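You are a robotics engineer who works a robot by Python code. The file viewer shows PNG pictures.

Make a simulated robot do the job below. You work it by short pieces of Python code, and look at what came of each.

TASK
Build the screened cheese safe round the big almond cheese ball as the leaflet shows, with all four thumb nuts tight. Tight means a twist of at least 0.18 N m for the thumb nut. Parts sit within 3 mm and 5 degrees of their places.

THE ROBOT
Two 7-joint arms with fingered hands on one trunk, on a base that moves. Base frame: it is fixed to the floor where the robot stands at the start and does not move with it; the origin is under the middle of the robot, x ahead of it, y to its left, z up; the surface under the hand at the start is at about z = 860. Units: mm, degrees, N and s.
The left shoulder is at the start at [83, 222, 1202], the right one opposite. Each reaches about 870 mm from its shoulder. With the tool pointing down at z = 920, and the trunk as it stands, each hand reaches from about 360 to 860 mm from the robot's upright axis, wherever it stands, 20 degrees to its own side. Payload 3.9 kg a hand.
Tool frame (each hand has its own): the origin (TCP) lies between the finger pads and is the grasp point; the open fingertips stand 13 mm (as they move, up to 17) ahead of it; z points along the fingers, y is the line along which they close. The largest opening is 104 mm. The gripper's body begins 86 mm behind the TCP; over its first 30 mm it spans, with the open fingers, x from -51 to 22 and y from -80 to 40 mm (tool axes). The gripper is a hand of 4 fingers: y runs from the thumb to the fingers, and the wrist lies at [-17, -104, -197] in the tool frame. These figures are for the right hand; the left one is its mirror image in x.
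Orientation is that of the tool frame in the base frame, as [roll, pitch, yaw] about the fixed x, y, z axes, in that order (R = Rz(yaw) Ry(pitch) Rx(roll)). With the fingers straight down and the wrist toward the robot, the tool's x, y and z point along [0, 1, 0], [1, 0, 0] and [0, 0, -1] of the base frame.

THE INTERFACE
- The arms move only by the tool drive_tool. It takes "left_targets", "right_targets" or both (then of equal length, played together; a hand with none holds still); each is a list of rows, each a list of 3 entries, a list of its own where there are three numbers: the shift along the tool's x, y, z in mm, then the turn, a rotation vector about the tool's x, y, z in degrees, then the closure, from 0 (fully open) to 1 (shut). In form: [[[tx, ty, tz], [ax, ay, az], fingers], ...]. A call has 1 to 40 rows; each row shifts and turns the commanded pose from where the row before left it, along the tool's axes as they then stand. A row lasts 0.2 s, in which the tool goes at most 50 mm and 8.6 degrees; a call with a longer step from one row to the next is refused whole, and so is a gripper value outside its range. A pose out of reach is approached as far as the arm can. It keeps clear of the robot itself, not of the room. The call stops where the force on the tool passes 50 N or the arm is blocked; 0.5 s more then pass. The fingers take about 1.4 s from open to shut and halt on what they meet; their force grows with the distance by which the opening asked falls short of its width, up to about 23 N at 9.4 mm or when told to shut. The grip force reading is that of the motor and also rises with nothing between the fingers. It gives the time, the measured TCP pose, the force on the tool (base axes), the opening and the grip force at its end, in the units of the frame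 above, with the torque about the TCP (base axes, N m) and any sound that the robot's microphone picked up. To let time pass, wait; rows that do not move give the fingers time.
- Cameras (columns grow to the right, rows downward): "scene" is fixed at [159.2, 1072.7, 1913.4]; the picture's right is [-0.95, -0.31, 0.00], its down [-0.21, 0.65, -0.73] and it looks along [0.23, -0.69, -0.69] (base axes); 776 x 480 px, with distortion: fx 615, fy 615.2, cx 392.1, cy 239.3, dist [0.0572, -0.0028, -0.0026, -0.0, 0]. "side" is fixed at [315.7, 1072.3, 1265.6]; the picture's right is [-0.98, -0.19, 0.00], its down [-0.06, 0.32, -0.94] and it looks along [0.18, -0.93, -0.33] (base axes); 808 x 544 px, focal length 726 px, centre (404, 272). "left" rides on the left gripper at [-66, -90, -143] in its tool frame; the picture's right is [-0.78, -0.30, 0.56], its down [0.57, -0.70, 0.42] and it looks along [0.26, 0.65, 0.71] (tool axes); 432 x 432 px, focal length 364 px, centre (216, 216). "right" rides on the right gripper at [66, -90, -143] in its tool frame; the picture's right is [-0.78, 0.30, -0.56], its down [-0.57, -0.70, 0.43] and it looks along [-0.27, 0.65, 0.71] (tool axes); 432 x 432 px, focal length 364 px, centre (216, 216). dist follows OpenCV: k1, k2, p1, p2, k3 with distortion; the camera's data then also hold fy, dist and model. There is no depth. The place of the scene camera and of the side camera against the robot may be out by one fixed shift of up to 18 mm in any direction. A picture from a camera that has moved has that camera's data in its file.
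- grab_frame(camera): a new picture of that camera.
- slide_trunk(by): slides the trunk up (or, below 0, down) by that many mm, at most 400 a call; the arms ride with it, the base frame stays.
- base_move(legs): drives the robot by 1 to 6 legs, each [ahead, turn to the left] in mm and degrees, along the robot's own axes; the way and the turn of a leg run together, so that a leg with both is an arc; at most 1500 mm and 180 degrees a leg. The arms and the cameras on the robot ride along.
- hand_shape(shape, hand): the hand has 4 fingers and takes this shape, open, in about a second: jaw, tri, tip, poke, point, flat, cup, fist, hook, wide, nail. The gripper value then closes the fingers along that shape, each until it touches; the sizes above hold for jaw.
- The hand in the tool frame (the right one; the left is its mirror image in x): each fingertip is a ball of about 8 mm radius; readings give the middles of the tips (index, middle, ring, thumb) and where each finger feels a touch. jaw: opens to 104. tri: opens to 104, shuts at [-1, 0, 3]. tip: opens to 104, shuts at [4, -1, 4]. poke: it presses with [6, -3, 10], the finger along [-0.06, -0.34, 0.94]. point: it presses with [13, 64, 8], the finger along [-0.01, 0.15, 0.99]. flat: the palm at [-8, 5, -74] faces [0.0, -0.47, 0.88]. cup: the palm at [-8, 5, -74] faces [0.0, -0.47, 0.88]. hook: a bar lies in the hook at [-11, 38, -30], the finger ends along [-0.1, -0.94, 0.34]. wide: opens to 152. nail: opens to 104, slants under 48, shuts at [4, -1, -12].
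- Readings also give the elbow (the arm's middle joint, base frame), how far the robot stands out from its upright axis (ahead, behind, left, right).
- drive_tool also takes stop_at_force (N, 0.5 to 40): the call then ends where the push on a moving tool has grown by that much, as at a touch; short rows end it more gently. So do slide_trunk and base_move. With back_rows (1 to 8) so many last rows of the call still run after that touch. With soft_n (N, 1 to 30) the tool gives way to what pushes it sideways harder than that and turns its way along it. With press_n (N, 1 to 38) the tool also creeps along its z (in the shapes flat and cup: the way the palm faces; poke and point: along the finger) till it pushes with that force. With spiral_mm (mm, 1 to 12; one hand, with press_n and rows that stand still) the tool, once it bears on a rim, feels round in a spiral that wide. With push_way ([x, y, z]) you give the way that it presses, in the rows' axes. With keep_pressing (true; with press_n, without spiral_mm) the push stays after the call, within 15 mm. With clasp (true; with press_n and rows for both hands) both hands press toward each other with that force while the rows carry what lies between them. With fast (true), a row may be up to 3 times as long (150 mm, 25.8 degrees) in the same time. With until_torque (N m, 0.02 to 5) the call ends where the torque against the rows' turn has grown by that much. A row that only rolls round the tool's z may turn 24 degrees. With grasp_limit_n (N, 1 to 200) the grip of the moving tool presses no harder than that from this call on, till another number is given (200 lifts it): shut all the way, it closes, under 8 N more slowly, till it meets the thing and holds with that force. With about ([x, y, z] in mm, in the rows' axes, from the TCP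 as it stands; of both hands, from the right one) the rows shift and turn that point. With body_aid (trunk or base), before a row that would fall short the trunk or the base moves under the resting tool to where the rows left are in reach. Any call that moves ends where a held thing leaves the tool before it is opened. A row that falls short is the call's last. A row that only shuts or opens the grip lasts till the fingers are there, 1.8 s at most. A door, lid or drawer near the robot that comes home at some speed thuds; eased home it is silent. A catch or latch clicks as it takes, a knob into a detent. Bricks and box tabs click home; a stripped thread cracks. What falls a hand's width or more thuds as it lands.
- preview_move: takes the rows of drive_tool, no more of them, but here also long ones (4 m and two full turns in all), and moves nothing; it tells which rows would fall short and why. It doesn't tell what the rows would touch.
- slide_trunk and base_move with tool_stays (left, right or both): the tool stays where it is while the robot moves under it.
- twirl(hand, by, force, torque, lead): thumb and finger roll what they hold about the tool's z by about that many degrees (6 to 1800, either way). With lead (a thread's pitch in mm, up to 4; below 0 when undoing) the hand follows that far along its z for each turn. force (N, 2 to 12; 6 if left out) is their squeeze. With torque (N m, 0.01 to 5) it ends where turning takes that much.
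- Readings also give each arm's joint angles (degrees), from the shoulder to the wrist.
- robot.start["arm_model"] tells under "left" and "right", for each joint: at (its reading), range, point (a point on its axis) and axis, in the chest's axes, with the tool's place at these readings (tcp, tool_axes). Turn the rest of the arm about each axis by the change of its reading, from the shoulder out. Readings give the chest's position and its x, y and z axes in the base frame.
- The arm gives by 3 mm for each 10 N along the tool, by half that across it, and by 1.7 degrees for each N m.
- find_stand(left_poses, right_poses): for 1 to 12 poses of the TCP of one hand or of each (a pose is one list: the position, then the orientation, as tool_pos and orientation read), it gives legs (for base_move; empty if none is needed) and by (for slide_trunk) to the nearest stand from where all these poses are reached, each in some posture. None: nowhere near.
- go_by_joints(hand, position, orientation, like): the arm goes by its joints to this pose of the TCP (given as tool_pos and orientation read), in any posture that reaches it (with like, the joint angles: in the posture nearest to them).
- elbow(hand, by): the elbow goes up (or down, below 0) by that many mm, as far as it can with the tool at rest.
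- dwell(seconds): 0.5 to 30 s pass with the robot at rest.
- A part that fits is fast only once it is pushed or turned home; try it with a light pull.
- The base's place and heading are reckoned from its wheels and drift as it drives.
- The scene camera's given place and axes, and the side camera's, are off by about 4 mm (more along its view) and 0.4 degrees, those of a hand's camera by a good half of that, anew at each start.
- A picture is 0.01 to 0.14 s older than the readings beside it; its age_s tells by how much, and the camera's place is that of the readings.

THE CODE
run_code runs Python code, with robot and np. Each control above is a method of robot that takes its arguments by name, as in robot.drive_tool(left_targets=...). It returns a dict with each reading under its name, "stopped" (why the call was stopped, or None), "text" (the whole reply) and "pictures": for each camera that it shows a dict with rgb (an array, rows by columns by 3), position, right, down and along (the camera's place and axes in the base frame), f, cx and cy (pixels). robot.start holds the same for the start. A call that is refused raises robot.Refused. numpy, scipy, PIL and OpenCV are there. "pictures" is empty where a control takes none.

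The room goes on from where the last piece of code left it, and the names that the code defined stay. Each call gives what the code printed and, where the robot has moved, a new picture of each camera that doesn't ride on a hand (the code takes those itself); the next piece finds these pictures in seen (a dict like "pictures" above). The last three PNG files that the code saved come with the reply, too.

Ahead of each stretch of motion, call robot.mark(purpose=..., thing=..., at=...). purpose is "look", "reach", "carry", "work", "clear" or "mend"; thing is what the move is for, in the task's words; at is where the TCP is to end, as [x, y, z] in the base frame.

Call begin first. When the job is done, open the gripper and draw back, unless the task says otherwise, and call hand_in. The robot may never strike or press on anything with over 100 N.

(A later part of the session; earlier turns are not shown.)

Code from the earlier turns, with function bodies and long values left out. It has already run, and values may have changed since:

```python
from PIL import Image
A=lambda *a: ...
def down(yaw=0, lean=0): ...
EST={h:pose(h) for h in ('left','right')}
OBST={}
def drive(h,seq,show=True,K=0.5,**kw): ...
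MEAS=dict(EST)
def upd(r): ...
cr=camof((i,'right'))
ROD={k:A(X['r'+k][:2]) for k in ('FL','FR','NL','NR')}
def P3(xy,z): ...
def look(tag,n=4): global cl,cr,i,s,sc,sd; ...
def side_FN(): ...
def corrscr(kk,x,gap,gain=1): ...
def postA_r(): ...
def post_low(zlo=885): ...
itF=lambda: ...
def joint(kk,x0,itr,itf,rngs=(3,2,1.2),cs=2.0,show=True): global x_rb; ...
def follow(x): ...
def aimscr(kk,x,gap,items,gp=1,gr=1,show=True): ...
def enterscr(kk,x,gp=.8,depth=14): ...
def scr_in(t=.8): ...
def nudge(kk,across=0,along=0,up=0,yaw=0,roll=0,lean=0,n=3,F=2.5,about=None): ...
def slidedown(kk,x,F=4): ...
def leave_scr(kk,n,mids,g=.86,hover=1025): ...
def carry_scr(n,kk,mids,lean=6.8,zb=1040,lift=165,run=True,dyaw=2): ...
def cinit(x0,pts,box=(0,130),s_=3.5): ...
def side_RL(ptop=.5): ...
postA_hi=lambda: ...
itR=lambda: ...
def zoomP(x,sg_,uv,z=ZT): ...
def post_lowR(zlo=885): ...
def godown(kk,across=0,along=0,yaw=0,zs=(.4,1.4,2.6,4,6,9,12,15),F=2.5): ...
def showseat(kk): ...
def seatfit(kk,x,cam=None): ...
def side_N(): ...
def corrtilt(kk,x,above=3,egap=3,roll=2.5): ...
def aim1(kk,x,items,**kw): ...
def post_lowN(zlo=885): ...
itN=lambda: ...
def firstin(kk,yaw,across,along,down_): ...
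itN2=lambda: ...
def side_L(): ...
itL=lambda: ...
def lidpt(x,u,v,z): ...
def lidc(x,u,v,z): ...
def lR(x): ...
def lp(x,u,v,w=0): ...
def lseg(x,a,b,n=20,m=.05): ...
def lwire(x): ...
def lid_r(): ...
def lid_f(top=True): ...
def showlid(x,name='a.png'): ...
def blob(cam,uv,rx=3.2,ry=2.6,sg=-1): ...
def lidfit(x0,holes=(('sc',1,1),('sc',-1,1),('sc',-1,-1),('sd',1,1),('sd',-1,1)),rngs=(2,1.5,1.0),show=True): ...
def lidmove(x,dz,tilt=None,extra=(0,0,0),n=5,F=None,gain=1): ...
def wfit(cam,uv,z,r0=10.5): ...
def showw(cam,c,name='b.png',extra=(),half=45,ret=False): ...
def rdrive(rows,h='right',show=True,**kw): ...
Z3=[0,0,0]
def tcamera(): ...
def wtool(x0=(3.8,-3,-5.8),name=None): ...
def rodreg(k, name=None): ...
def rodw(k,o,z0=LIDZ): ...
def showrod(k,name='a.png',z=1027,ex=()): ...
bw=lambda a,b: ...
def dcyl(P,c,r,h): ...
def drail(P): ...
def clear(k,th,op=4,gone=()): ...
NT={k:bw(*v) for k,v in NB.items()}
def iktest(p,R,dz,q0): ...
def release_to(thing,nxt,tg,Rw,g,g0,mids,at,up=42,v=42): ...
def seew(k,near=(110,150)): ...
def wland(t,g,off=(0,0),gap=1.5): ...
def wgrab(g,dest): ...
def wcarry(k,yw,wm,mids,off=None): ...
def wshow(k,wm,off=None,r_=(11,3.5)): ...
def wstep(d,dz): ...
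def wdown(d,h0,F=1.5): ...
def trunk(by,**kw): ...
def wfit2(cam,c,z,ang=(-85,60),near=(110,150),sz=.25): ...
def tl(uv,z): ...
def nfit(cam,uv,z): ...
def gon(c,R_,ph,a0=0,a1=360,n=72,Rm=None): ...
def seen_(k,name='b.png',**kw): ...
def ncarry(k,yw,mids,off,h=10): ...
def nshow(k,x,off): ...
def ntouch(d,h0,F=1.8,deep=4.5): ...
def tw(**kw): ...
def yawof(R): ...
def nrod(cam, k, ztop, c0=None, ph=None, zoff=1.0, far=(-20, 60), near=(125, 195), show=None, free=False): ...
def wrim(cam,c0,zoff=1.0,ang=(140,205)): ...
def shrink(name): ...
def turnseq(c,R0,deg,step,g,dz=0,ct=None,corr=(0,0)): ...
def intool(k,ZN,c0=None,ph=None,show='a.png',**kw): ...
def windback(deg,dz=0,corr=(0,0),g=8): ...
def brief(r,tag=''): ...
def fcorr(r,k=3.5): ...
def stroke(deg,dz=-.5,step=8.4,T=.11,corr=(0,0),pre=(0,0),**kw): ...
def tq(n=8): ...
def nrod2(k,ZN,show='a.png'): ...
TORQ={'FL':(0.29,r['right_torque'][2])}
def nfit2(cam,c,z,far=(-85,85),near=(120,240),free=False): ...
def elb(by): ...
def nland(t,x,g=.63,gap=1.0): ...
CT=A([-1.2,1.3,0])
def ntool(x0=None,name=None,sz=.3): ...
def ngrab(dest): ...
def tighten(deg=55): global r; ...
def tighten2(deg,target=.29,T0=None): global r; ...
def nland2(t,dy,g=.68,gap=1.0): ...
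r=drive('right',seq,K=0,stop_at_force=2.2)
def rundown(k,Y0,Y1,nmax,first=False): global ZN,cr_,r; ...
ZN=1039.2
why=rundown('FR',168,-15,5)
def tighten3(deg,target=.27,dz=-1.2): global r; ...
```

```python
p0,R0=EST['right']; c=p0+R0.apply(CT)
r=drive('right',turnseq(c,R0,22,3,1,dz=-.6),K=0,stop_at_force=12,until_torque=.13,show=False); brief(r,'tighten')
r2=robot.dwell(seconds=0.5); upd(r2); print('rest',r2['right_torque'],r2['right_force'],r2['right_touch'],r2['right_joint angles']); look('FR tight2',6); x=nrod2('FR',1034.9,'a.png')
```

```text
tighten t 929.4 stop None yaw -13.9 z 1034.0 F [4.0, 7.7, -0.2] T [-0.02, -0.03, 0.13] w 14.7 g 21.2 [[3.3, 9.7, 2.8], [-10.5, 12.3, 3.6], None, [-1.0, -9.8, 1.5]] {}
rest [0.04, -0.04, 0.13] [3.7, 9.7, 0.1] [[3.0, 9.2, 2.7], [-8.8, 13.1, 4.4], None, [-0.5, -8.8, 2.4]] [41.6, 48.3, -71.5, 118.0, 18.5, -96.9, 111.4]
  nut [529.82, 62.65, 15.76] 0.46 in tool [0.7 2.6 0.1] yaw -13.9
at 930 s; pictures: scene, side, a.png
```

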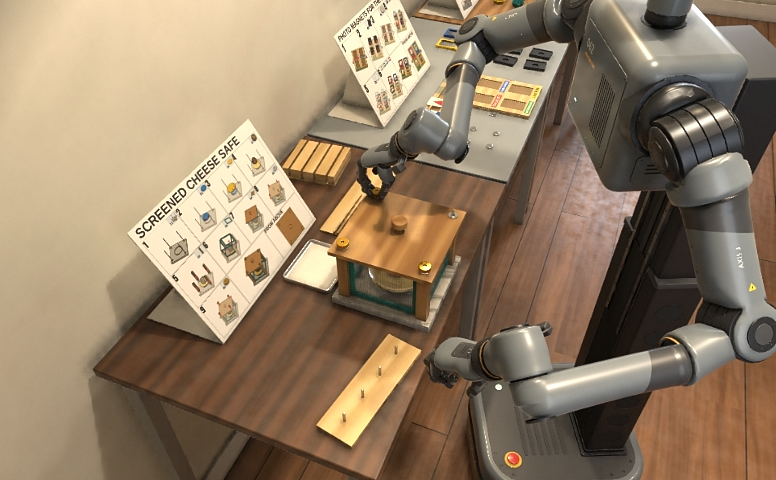

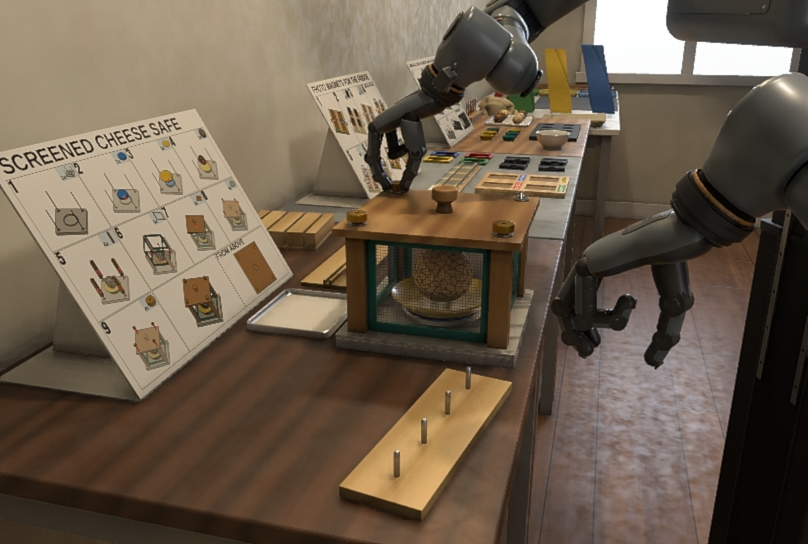

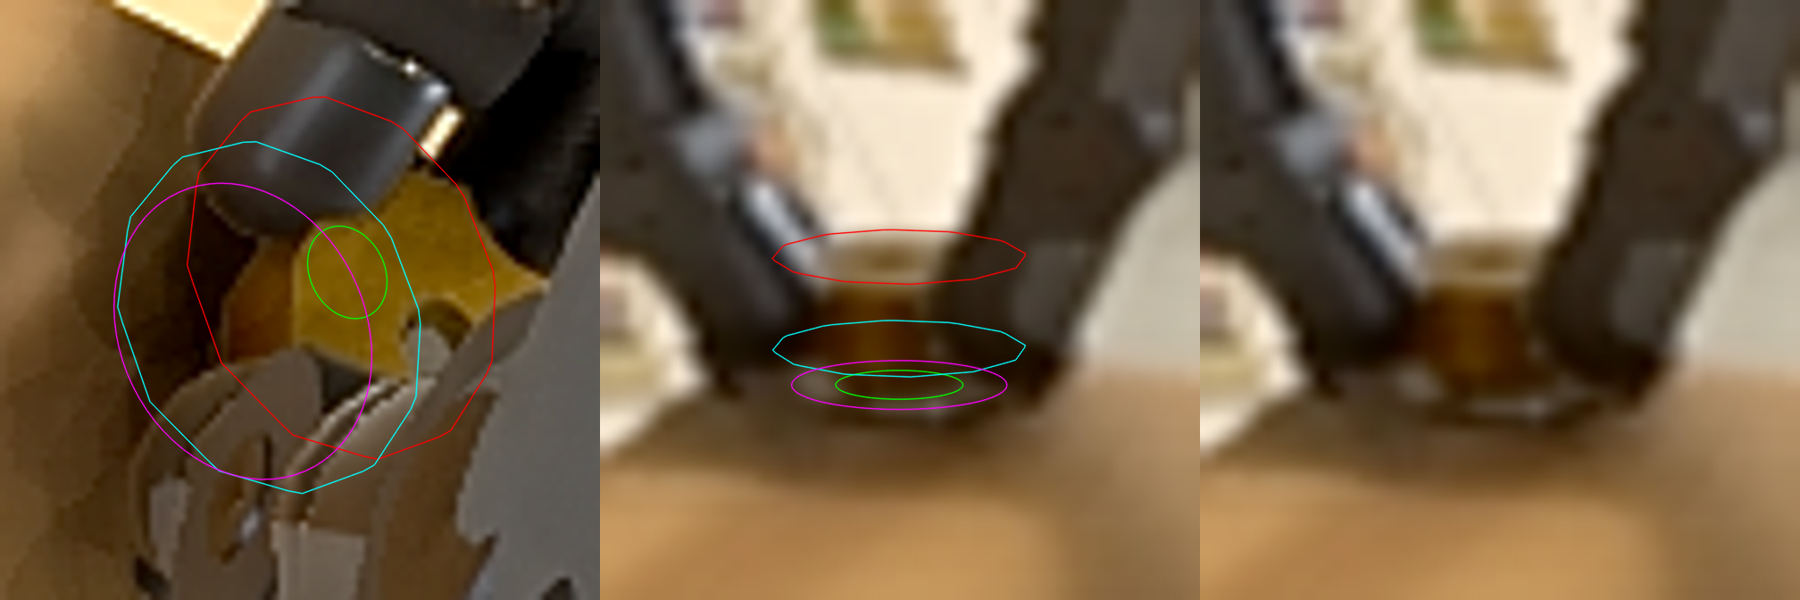

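```python
robot.mark(purpose='mend',thing='thumb nut',at=[526,54,1033])
last=turnseq(c,R0,22,3,1,dz=-.6)[-1]; print(last[0],EST['right'][0]); EST['right']=(last[0],last[1])
p0,R0=EST['right']; c=p0+R0.apply(CT); y0=yawof(R0); y0=(y0+90)%360-90; print(c,y0)
seq=[(p0,R0,.6)]+turnseq(c,R0,-(80-y0),15,.57,dz=1033.3-p0[2],corr=A([526.4,55.3])-c[:2]); seq+=[seq[-1][:2]+(.63,)]
r=drive('right',seq,K=0,fast=True,show=False); brief(r,'around')
look('FR regrip',6); x=nrod2('FR',1034.9,'a.png'); print(MEAS['right'][0])
```

```text
[ 526.9   57.1 1033.5] [ 527.1   62.6 1034. ]
[ 527.8   55.6 1033.6] -13.982984541251767
around t 934.3 stop None yaw 79.8 z 1032.7 F [-0.5, 0.1, -0.4] T [0.02, 0.0, -0.05] w 38.6 g 0.1 None {}
  nut [526.75, 54.3, 21.74] 0.21 in tool [-3.   1.5 -1.1] yaw 79.8
[ 523.5   53.4 1032.7]
at 934 s; pictures: scene, side, a.png
```

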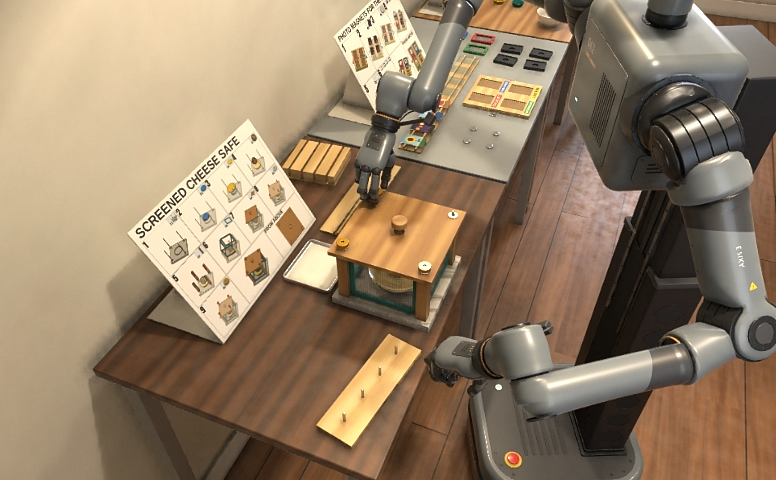

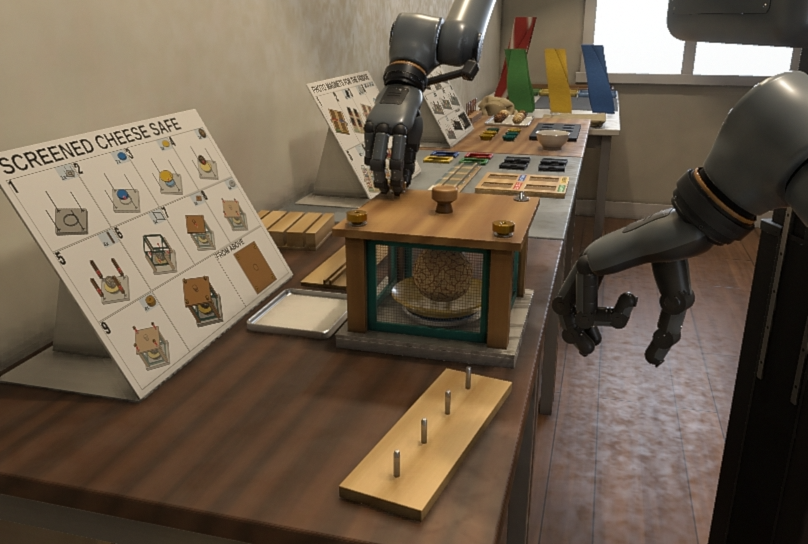

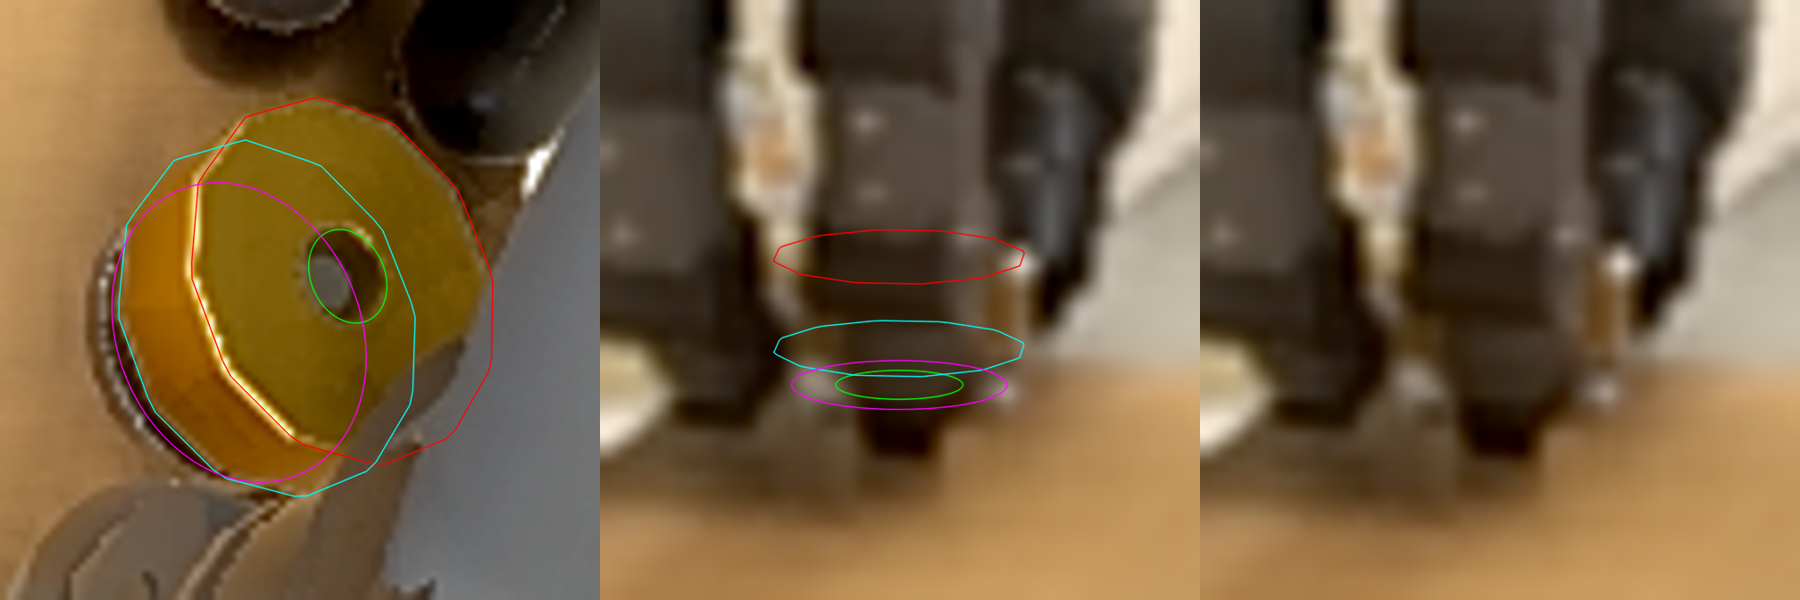

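```python
robot.mark(purpose='work',thing='thumb nut',at=[526,53,1033])
r=rdrive([[[-1.5,.1,-.2],Z3,.63],[[-.9,.1,-.1],Z3,.66],[Z3,Z3,.7],[Z3,Z3,1],[Z3,Z3,1],[Z3,Z3,1]],grasp_limit_n=23,show=False); brief(r,'firm')
if 13<r['right_gripper_width']<25:
    r2=tighten2(36,target=.28,T0=0); look('FR tight3',6); x=nrod2('FR',1034.9,'a.png')
```

```text
firm t 937.1 stop None yaw 79.8 z 1034.0 F [0.5, 0.9, 0.8] T [0.04, 0.0, 0.01] w 14.9 g 15.8 [[5.7, 9.8, 3.7], [-9.0, 9.7, 4.5], None, [0.2, -12.8, 2.6]] {}
tighten t 940.2 stop stopped in row 10 (right hand): the torque grew by the amount asked; the commanded pose is now the measured one yaw 48.3 z 1033.8 F [-0.4, 1.7, 0.1] T [-0.01, -0.03, 0.3] w 14.9 g 22.7 [[4.8, 9.4, 3.2], [-7.8, 10.8, 3.9], None, [-0.2, -13.0, 3.4]] {}
rest [-0.01, 0.0, 0.29] [-1.8, 1.8, -0.2] [[4.6, 9.9, 2.8], [-7.8, 11.4, 4.2], None, [-0.2, -12.5, 3.0]] []
  nut [526.71, 53.87, 14.43] 0.43 in tool [-3.5  0.5 -0.1] yaw 48.3
at 941 s; pictures: scene, side, a.png
```

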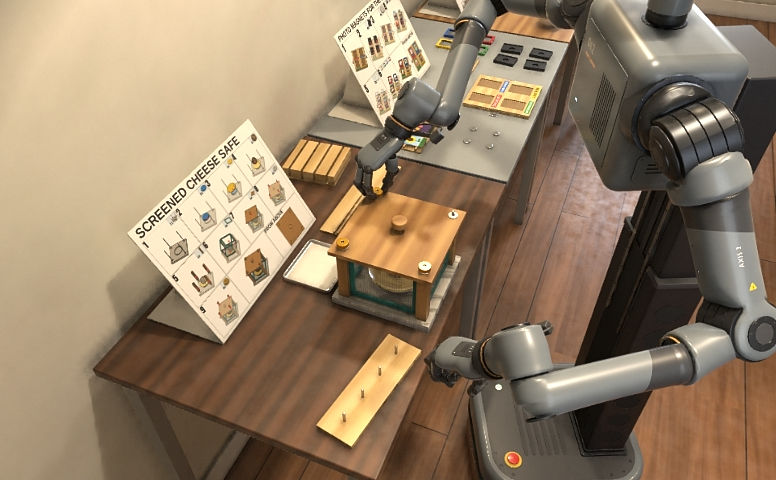

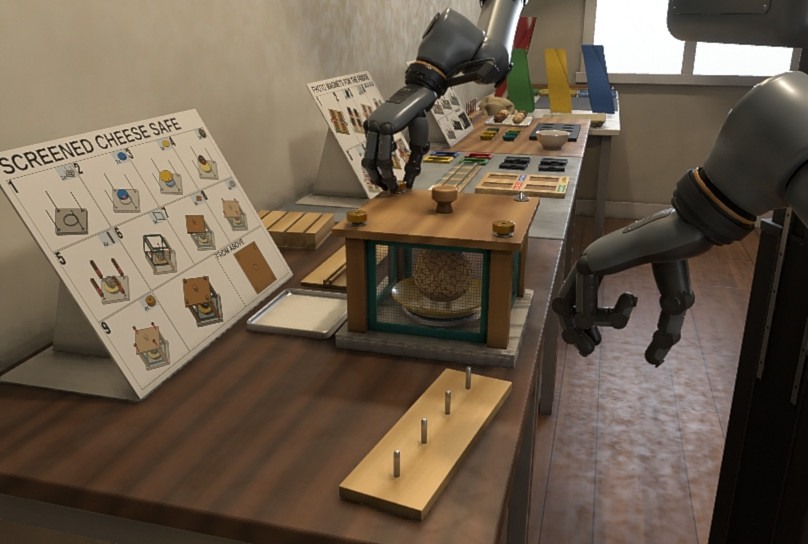

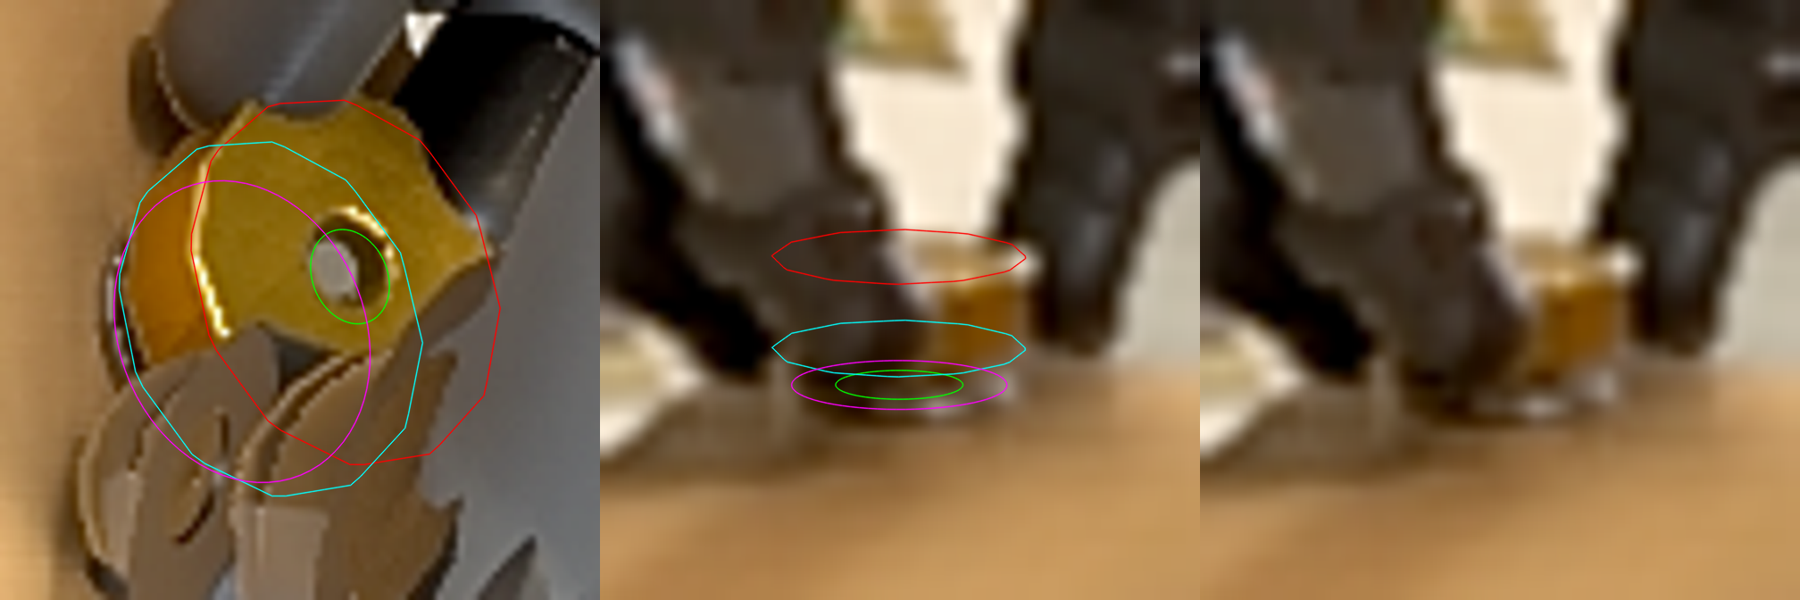

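```python
TORQ['FR']=(.30,.29); OBST['rodFR']=(P3(ROD['FR'],1020),P3(ROD['FR'],1028),13)
NT[4]=A([605.5,-17.5]); Rn=down(97); tg=P3(NT[4],901)-Rn.apply(CT)
r=release_to('thumb nut','thumb nut',tg,Rn,.64,.62,[((585,5,1080),75),((610,-20,1030),95)],P3(NT[4],881),up=40)
if r is not None:
    look('nut4 hover',8); t,xn=seen_(4,far=(-20,85),near=(110,200)); Image.fromarray(cr['rgb']).resize((864,864),Image.LANCZOS).save('a.png')
```

```text
check ({'upper': (327, 'other_upper'), 'fore': (143, 'lidR'), 'hand': (74, 'lidR'), 'cam': (118, 'lidF')}, np.float64(0.1), array([ 51.,  56., -78.,  75., 120., -40., -73.])) every row is in reach
t 945.9 stopped: None
  right [605.1, -19.5, 899.8] [-179.7, -0.1, -173.6] F [-1.2, 0.0, 0.6] T [-0.02, -0.02, 0.0] w 39.1 g 0.0 el [407.1, -290.3, 1307.5] q [49.9, 55.7, -76.7, 75.6, 118.4, -39.8, -71.0]
    right joints allow a turn about the tool's z of : [20.0, -60.0]
  fused [604.25 -19.74 899.79] meas-target [-0.22 -0.8  -1.21] [-0.3   0.1  -0.63] rows 16
nut [605.44, -17.3, -7.99, 12.91, 9.39, 3.28] 0.1 in tool [-1.5  2.4 19.2]
at 946 s; pictures: scene, side, b.png, a.png
```

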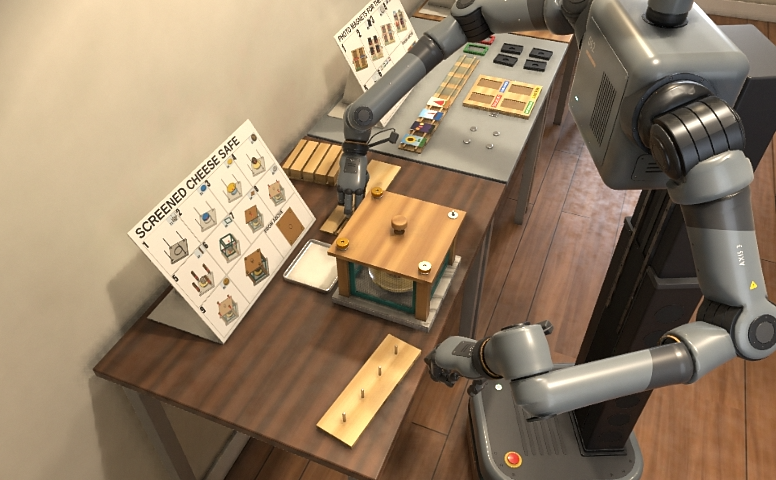

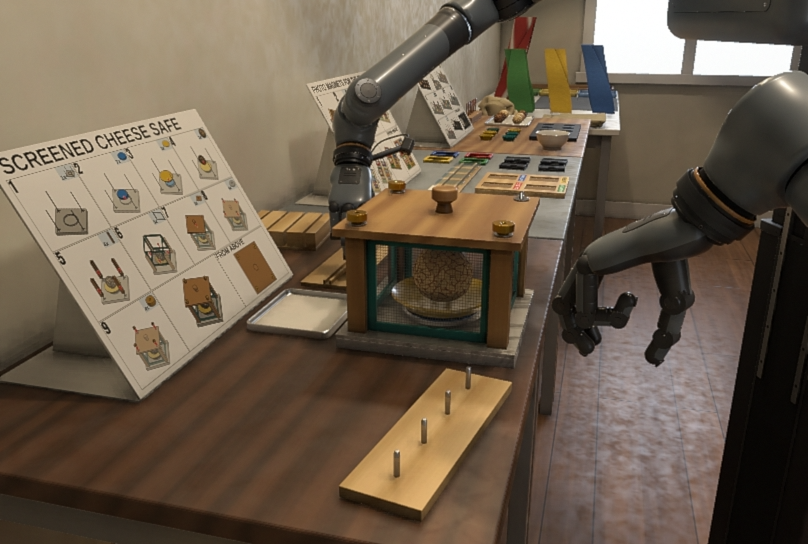

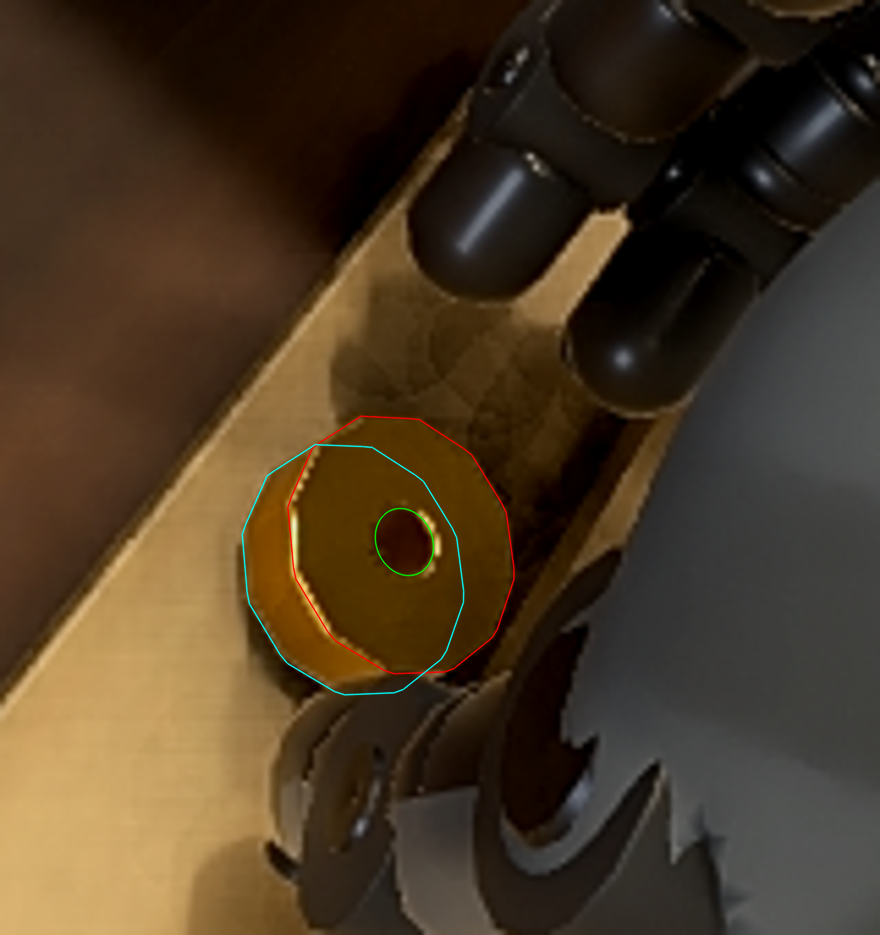

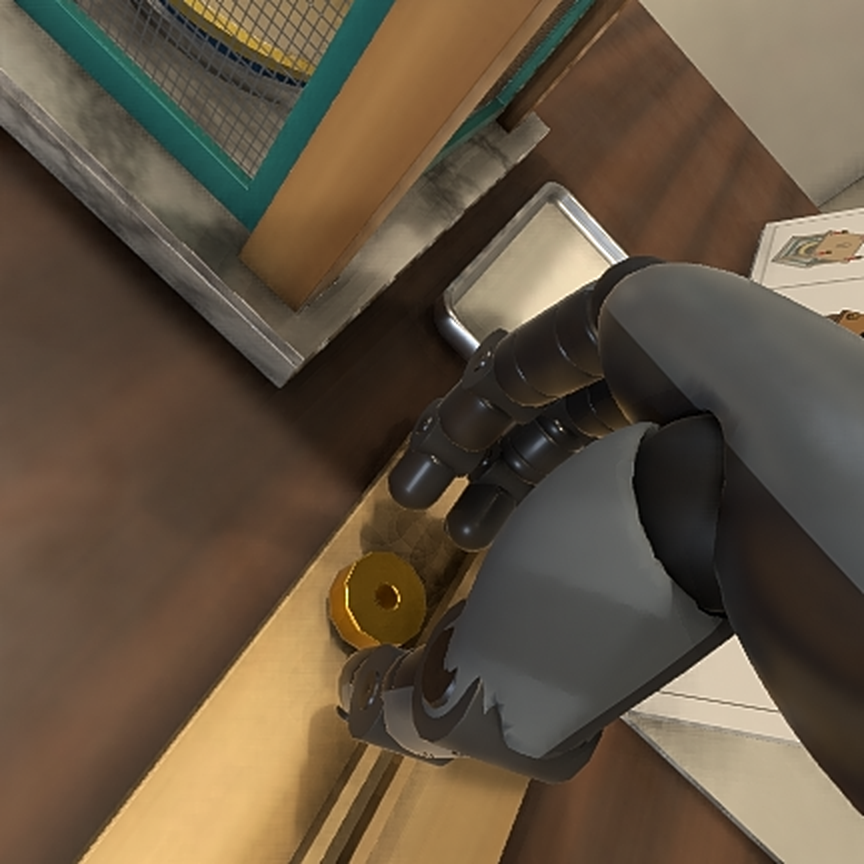

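```python
def ngrab(dest):
    r=rdrive([[Z3,Z3,.7],[Z3,Z3,1],[Z3,Z3,1]],grasp_limit_n=9,show=False); brief(r,'shut')
    if not 13<r['right_gripper_width']<24: return False
    robot.mark(purpose='carry',thing='thumb nut',at=P3(ROD[dest],1039).round().tolist())
    r=rdrive([[[0,0,-3],Z3,1],[[0,0,-7],Z3,1],[[0,0,-10],Z3,1]],show=False); brief(r,'lift'); look('lift nut',6)
    return 13<r['right_gripper_width']<24
r=nland2(t+A([-.4,.5,0]),.6,g=.65,gap=1.0)
if not r['stopped'] and MEAS['right'][0][2]<882.8:
    ok=ngrab('NR'); print(ok)
    if ok: nt=ntool(name='a.png')
else:
    look('land4',6); t,xn=seen_(4,far=(-20,85),near=(110,200))
```

```text
t 947.4 stopped: None
  right [605.1, -17.0, 883.2] [179.8, -0.1, -173.1] F [0.4, -0.4, 0.3] T [-0.02, -0.02, -0.01] w 36.8 g 0.0 el [406.3, -280.1, 1291.4] q [48.1, 52.6, -75.0, 71.0, 119.1, -41.1, -74.6]
    right joints allow a turn about the tool's z of : [20.0, -50.0]
  fused [604.92 -18.07 882.84] meas-target [-0.07 -0.78  0.01] [ 0.1   0.19 -0.71] rows 7
nut [605.54, -16.72, 20.38, 12.89, 9.27, 3.31] 0.11 in tool [-0.8  1.3  2.2]
at 947 s; pictures: scene, side, b.png
```

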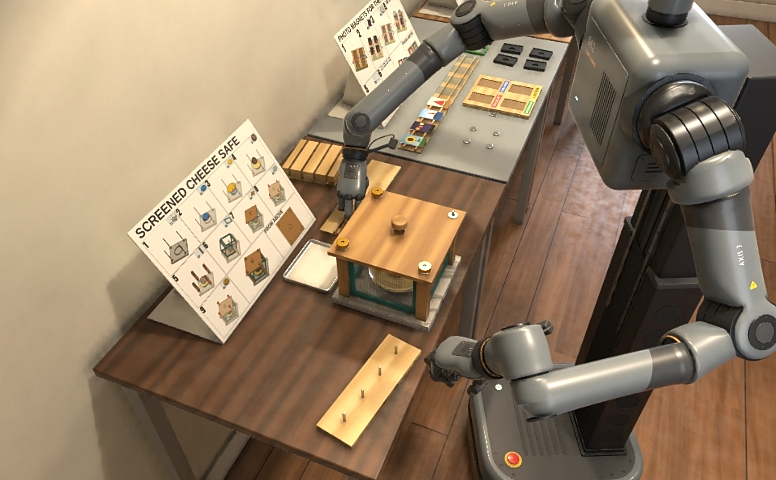

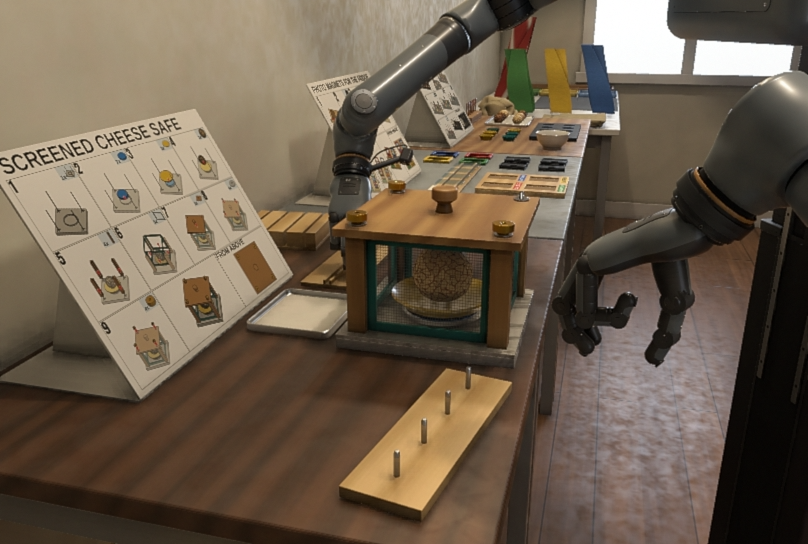

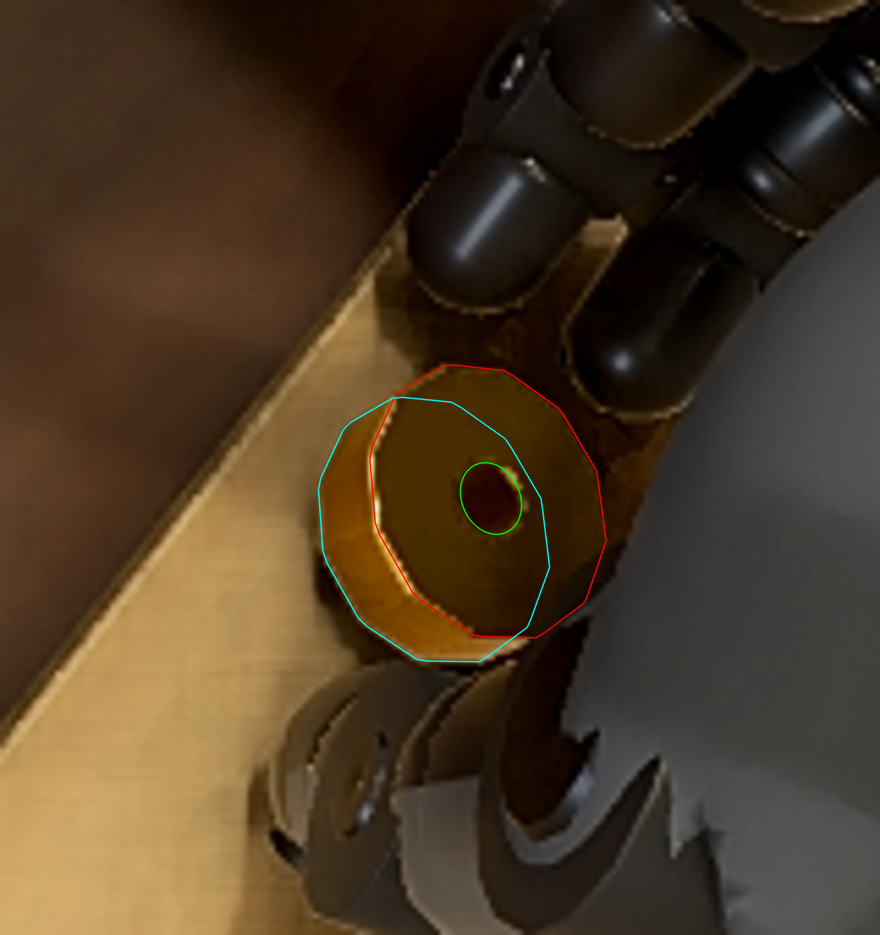

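```python
r=rdrive([[[0,0,.8],Z3,.66],[[0,0,.6],Z3,.68],[Z3,Z3,.7],[Z3,Z3,1],[Z3,Z3,1]],grasp_limit_n=9,show=False); brief(r,'shut')
if 13<r['right_gripper_width']<24 and MEAS['right'][0][2]<882.6:
    robot.mark(purpose='carry',thing='thumb nut',at=P3(ROD['NR'],1039).round().tolist())
    r=rdrive([[[0,0,-3],Z3,1],[[0,0,-7],Z3,1],[[0,0,-10],Z3,1]],show=False); brief(r,'lift'); look('lift nut',6); nt=ntool(name='a.png')
```

```text
shut t 949.7 stop None yaw 96.9 z 880.6 F [-0.6, -0.1, -0.6] T [-0.01, -0.02, -0.01] w 20.2 g 6.7 [[4.0, 14.3, 4.0], [-7.1, 12.3, 2.9], None, [-0.2, -10.3, 3.1]] {}
lift t 950.7 stop None yaw 96.9 z 900.8 F [-0.7, -1.1, -0.4] T [0.03, 0.01, -0.03] w 20.1 g 7.3 [[4.9, 13.8, 3.9], [-6.6, 12.2, 3.0], None, [0.9, -9.9, 3.5]] {}
nut in tool [-1.08, 2.78, 0.61, 2.43, -0.48, 20.2] 0.26
at 951 s; pictures: scene, side, a.png
```

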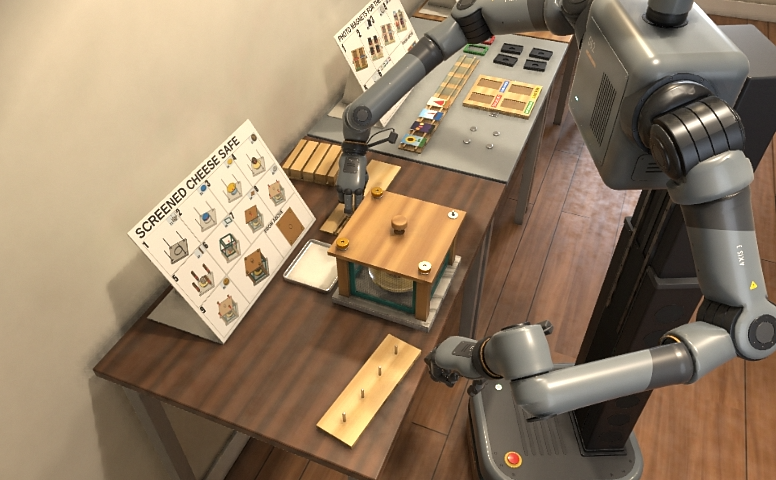

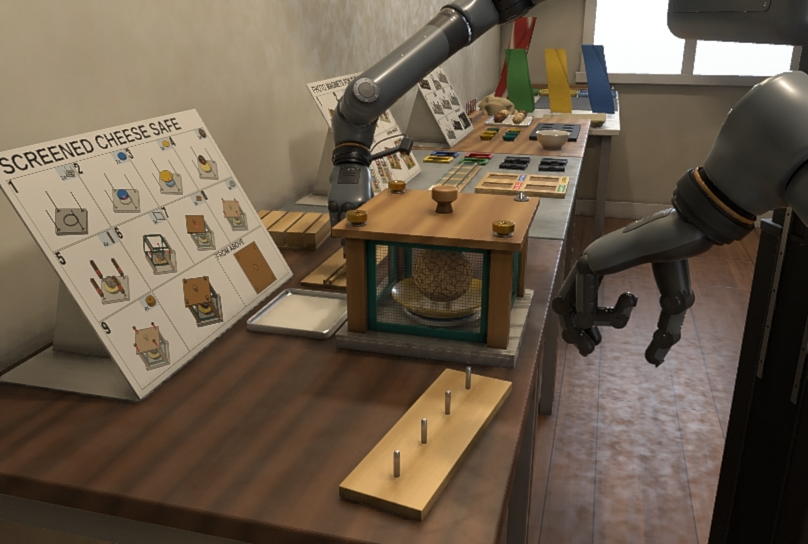

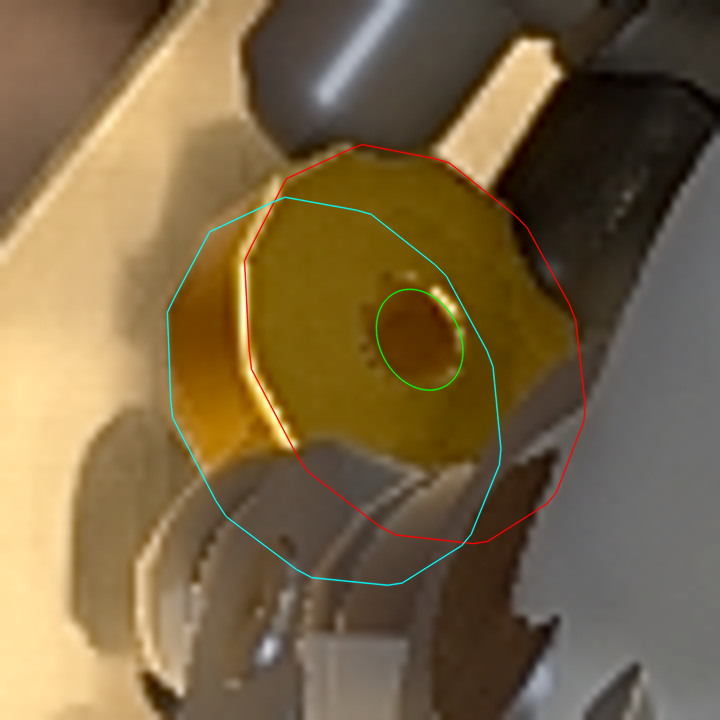

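```python
off=(3.0,1.0,1.3)
r=ncarry('NR',172,[((604,-28,1000),102),((565,-15,1088),122),((430,35,1090),158)],off,h=8)
if r is not None:
    nt=ntool(nt); nshow('NR',nt,off)
```

```text
check ({'upper': (327, 'other_upper'), 'fore': (146, 'lidR'), 'hand': (75, 'lidR'), 'cam': (120, 'lidR')}, np.float64(0.1), array([ 64.,  56., -78., 121., 111., -71., -83.])) every row is in reach
t 955.1 stopped: None
  right [348.1, 64.7, 1051.6] [-179.9, 0.2, -97.8] F [-0.3, -0.2, -1.0] T [0.01, 0.0, 0.02] w 18.6 g 9.0 el [435.4, -265.0, 1360.4] q [65.1, 56.6, -79.1, 121.4, 111.6, -70.1, -83.0]
    right_touch : [[5.4, 14.4, 4.4], [-7.0, 11.7, 2.7], None, [2.3, -10.0, 2.0]]
    right joints allow a turn about the tool's z of : [70.0, -180.0]
  fused [ 348.29   64.45 1051.08] meas-target [ 0.22  0.2  -1.32] [ 0.04 -0.13  0.25] rows 21
nut in tool [-0.82, 2.87, 0.63, 3.62, -1.88, 20.86] 0.25
model bottom - rod tip [0.5 0.2 6.7]
at 955 s; pictures: scene, side, a.png
```

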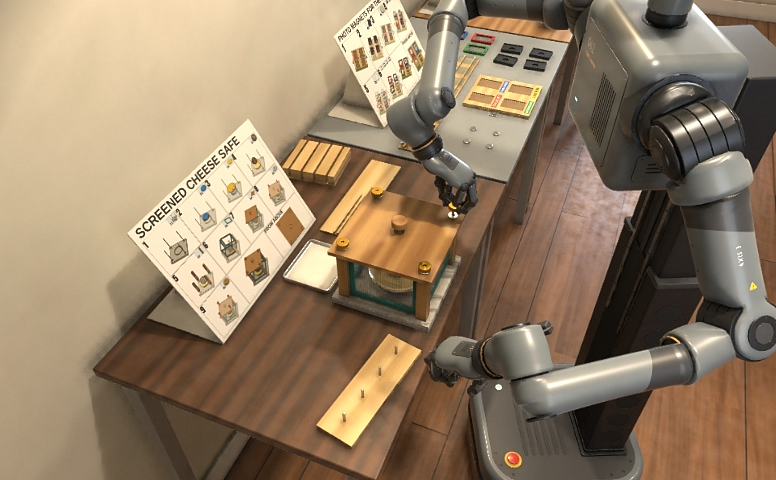

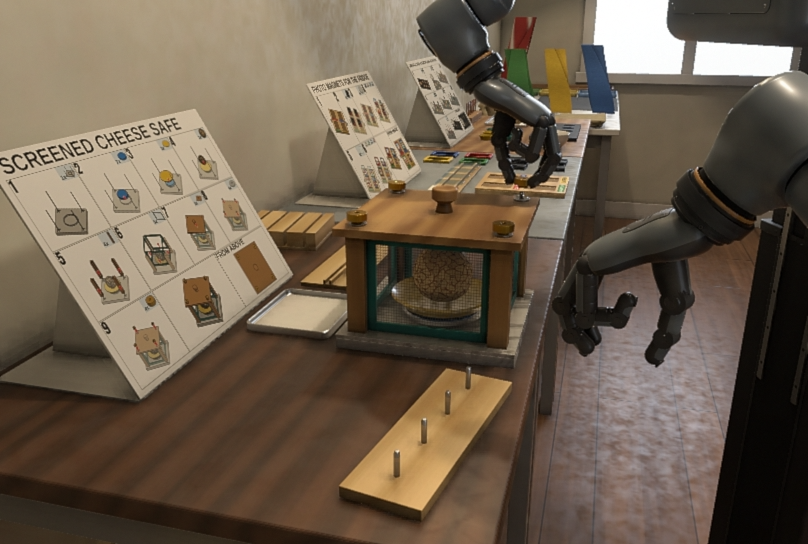

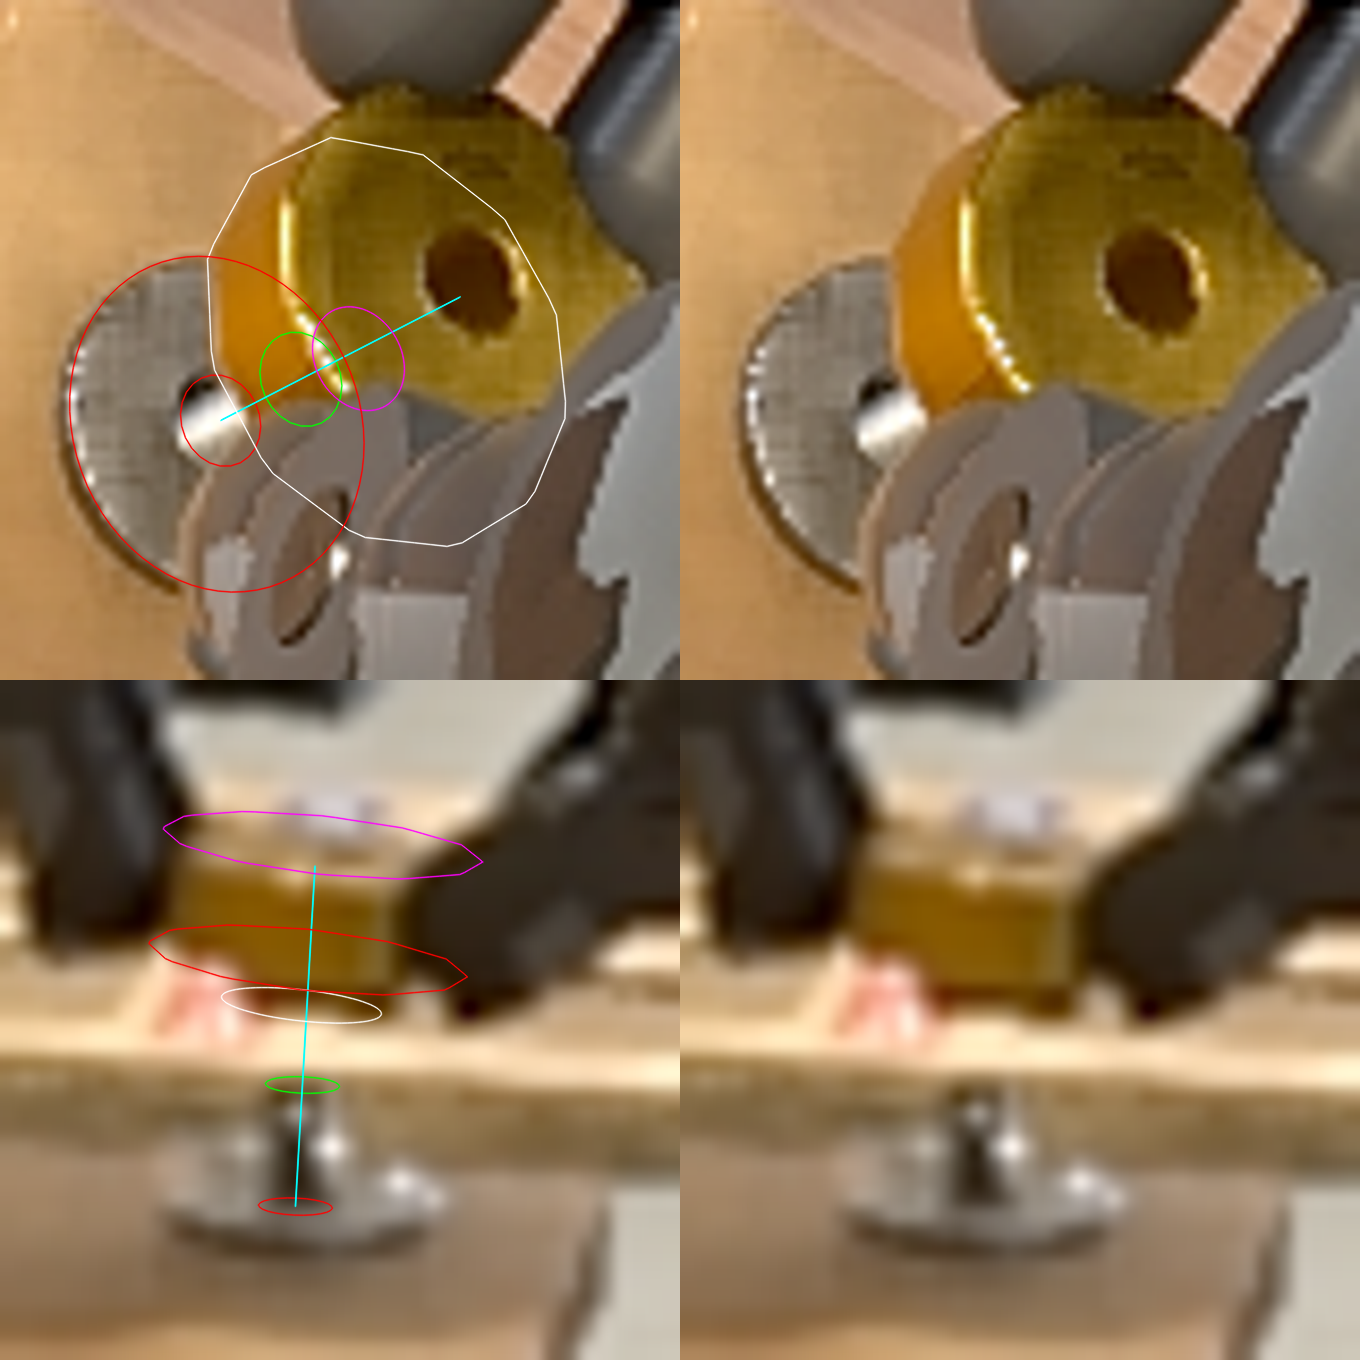

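```python
r=wstep((1.1,-.5),3.5); look('n hover NR2',8); nt=ntool(nt); nshow('NR',nt,off)
```

```text
t 956.2 stopped: None
  right [351.2, 63.7, 1049.0] [-179.9, 0.1, -97.9] F [-0.4, 0.6, -0.3] T [0.01, 0.0, -0.02] w 18.7 g 8.9 el [431.6, -266.0, 1360.5] q [64.7, 56.6, -79.3, 121.0, 111.4, -70.2, -83.6]
    right_touch : [[5.7, 13.2, 3.5], [-6.3, 11.9, 2.9], None, [-0.1, -11.5, 2.9]]
    right joints allow a turn about the tool's z of : [80.0, -180.0]
  fused [ 350.87   62.82 1048.48] meas-target [ 1.7  -0.92 -0.42] [-0.04 -0.13  0.16] rows 5
nut in tool [-1.07, 2.28, 0.67, 2.66, -0.73, 24.47] 0.28
model bottom - rod tip [ 3.4 -1.5  4. ]
at 956 s; pictures: scene, side, a.png
```

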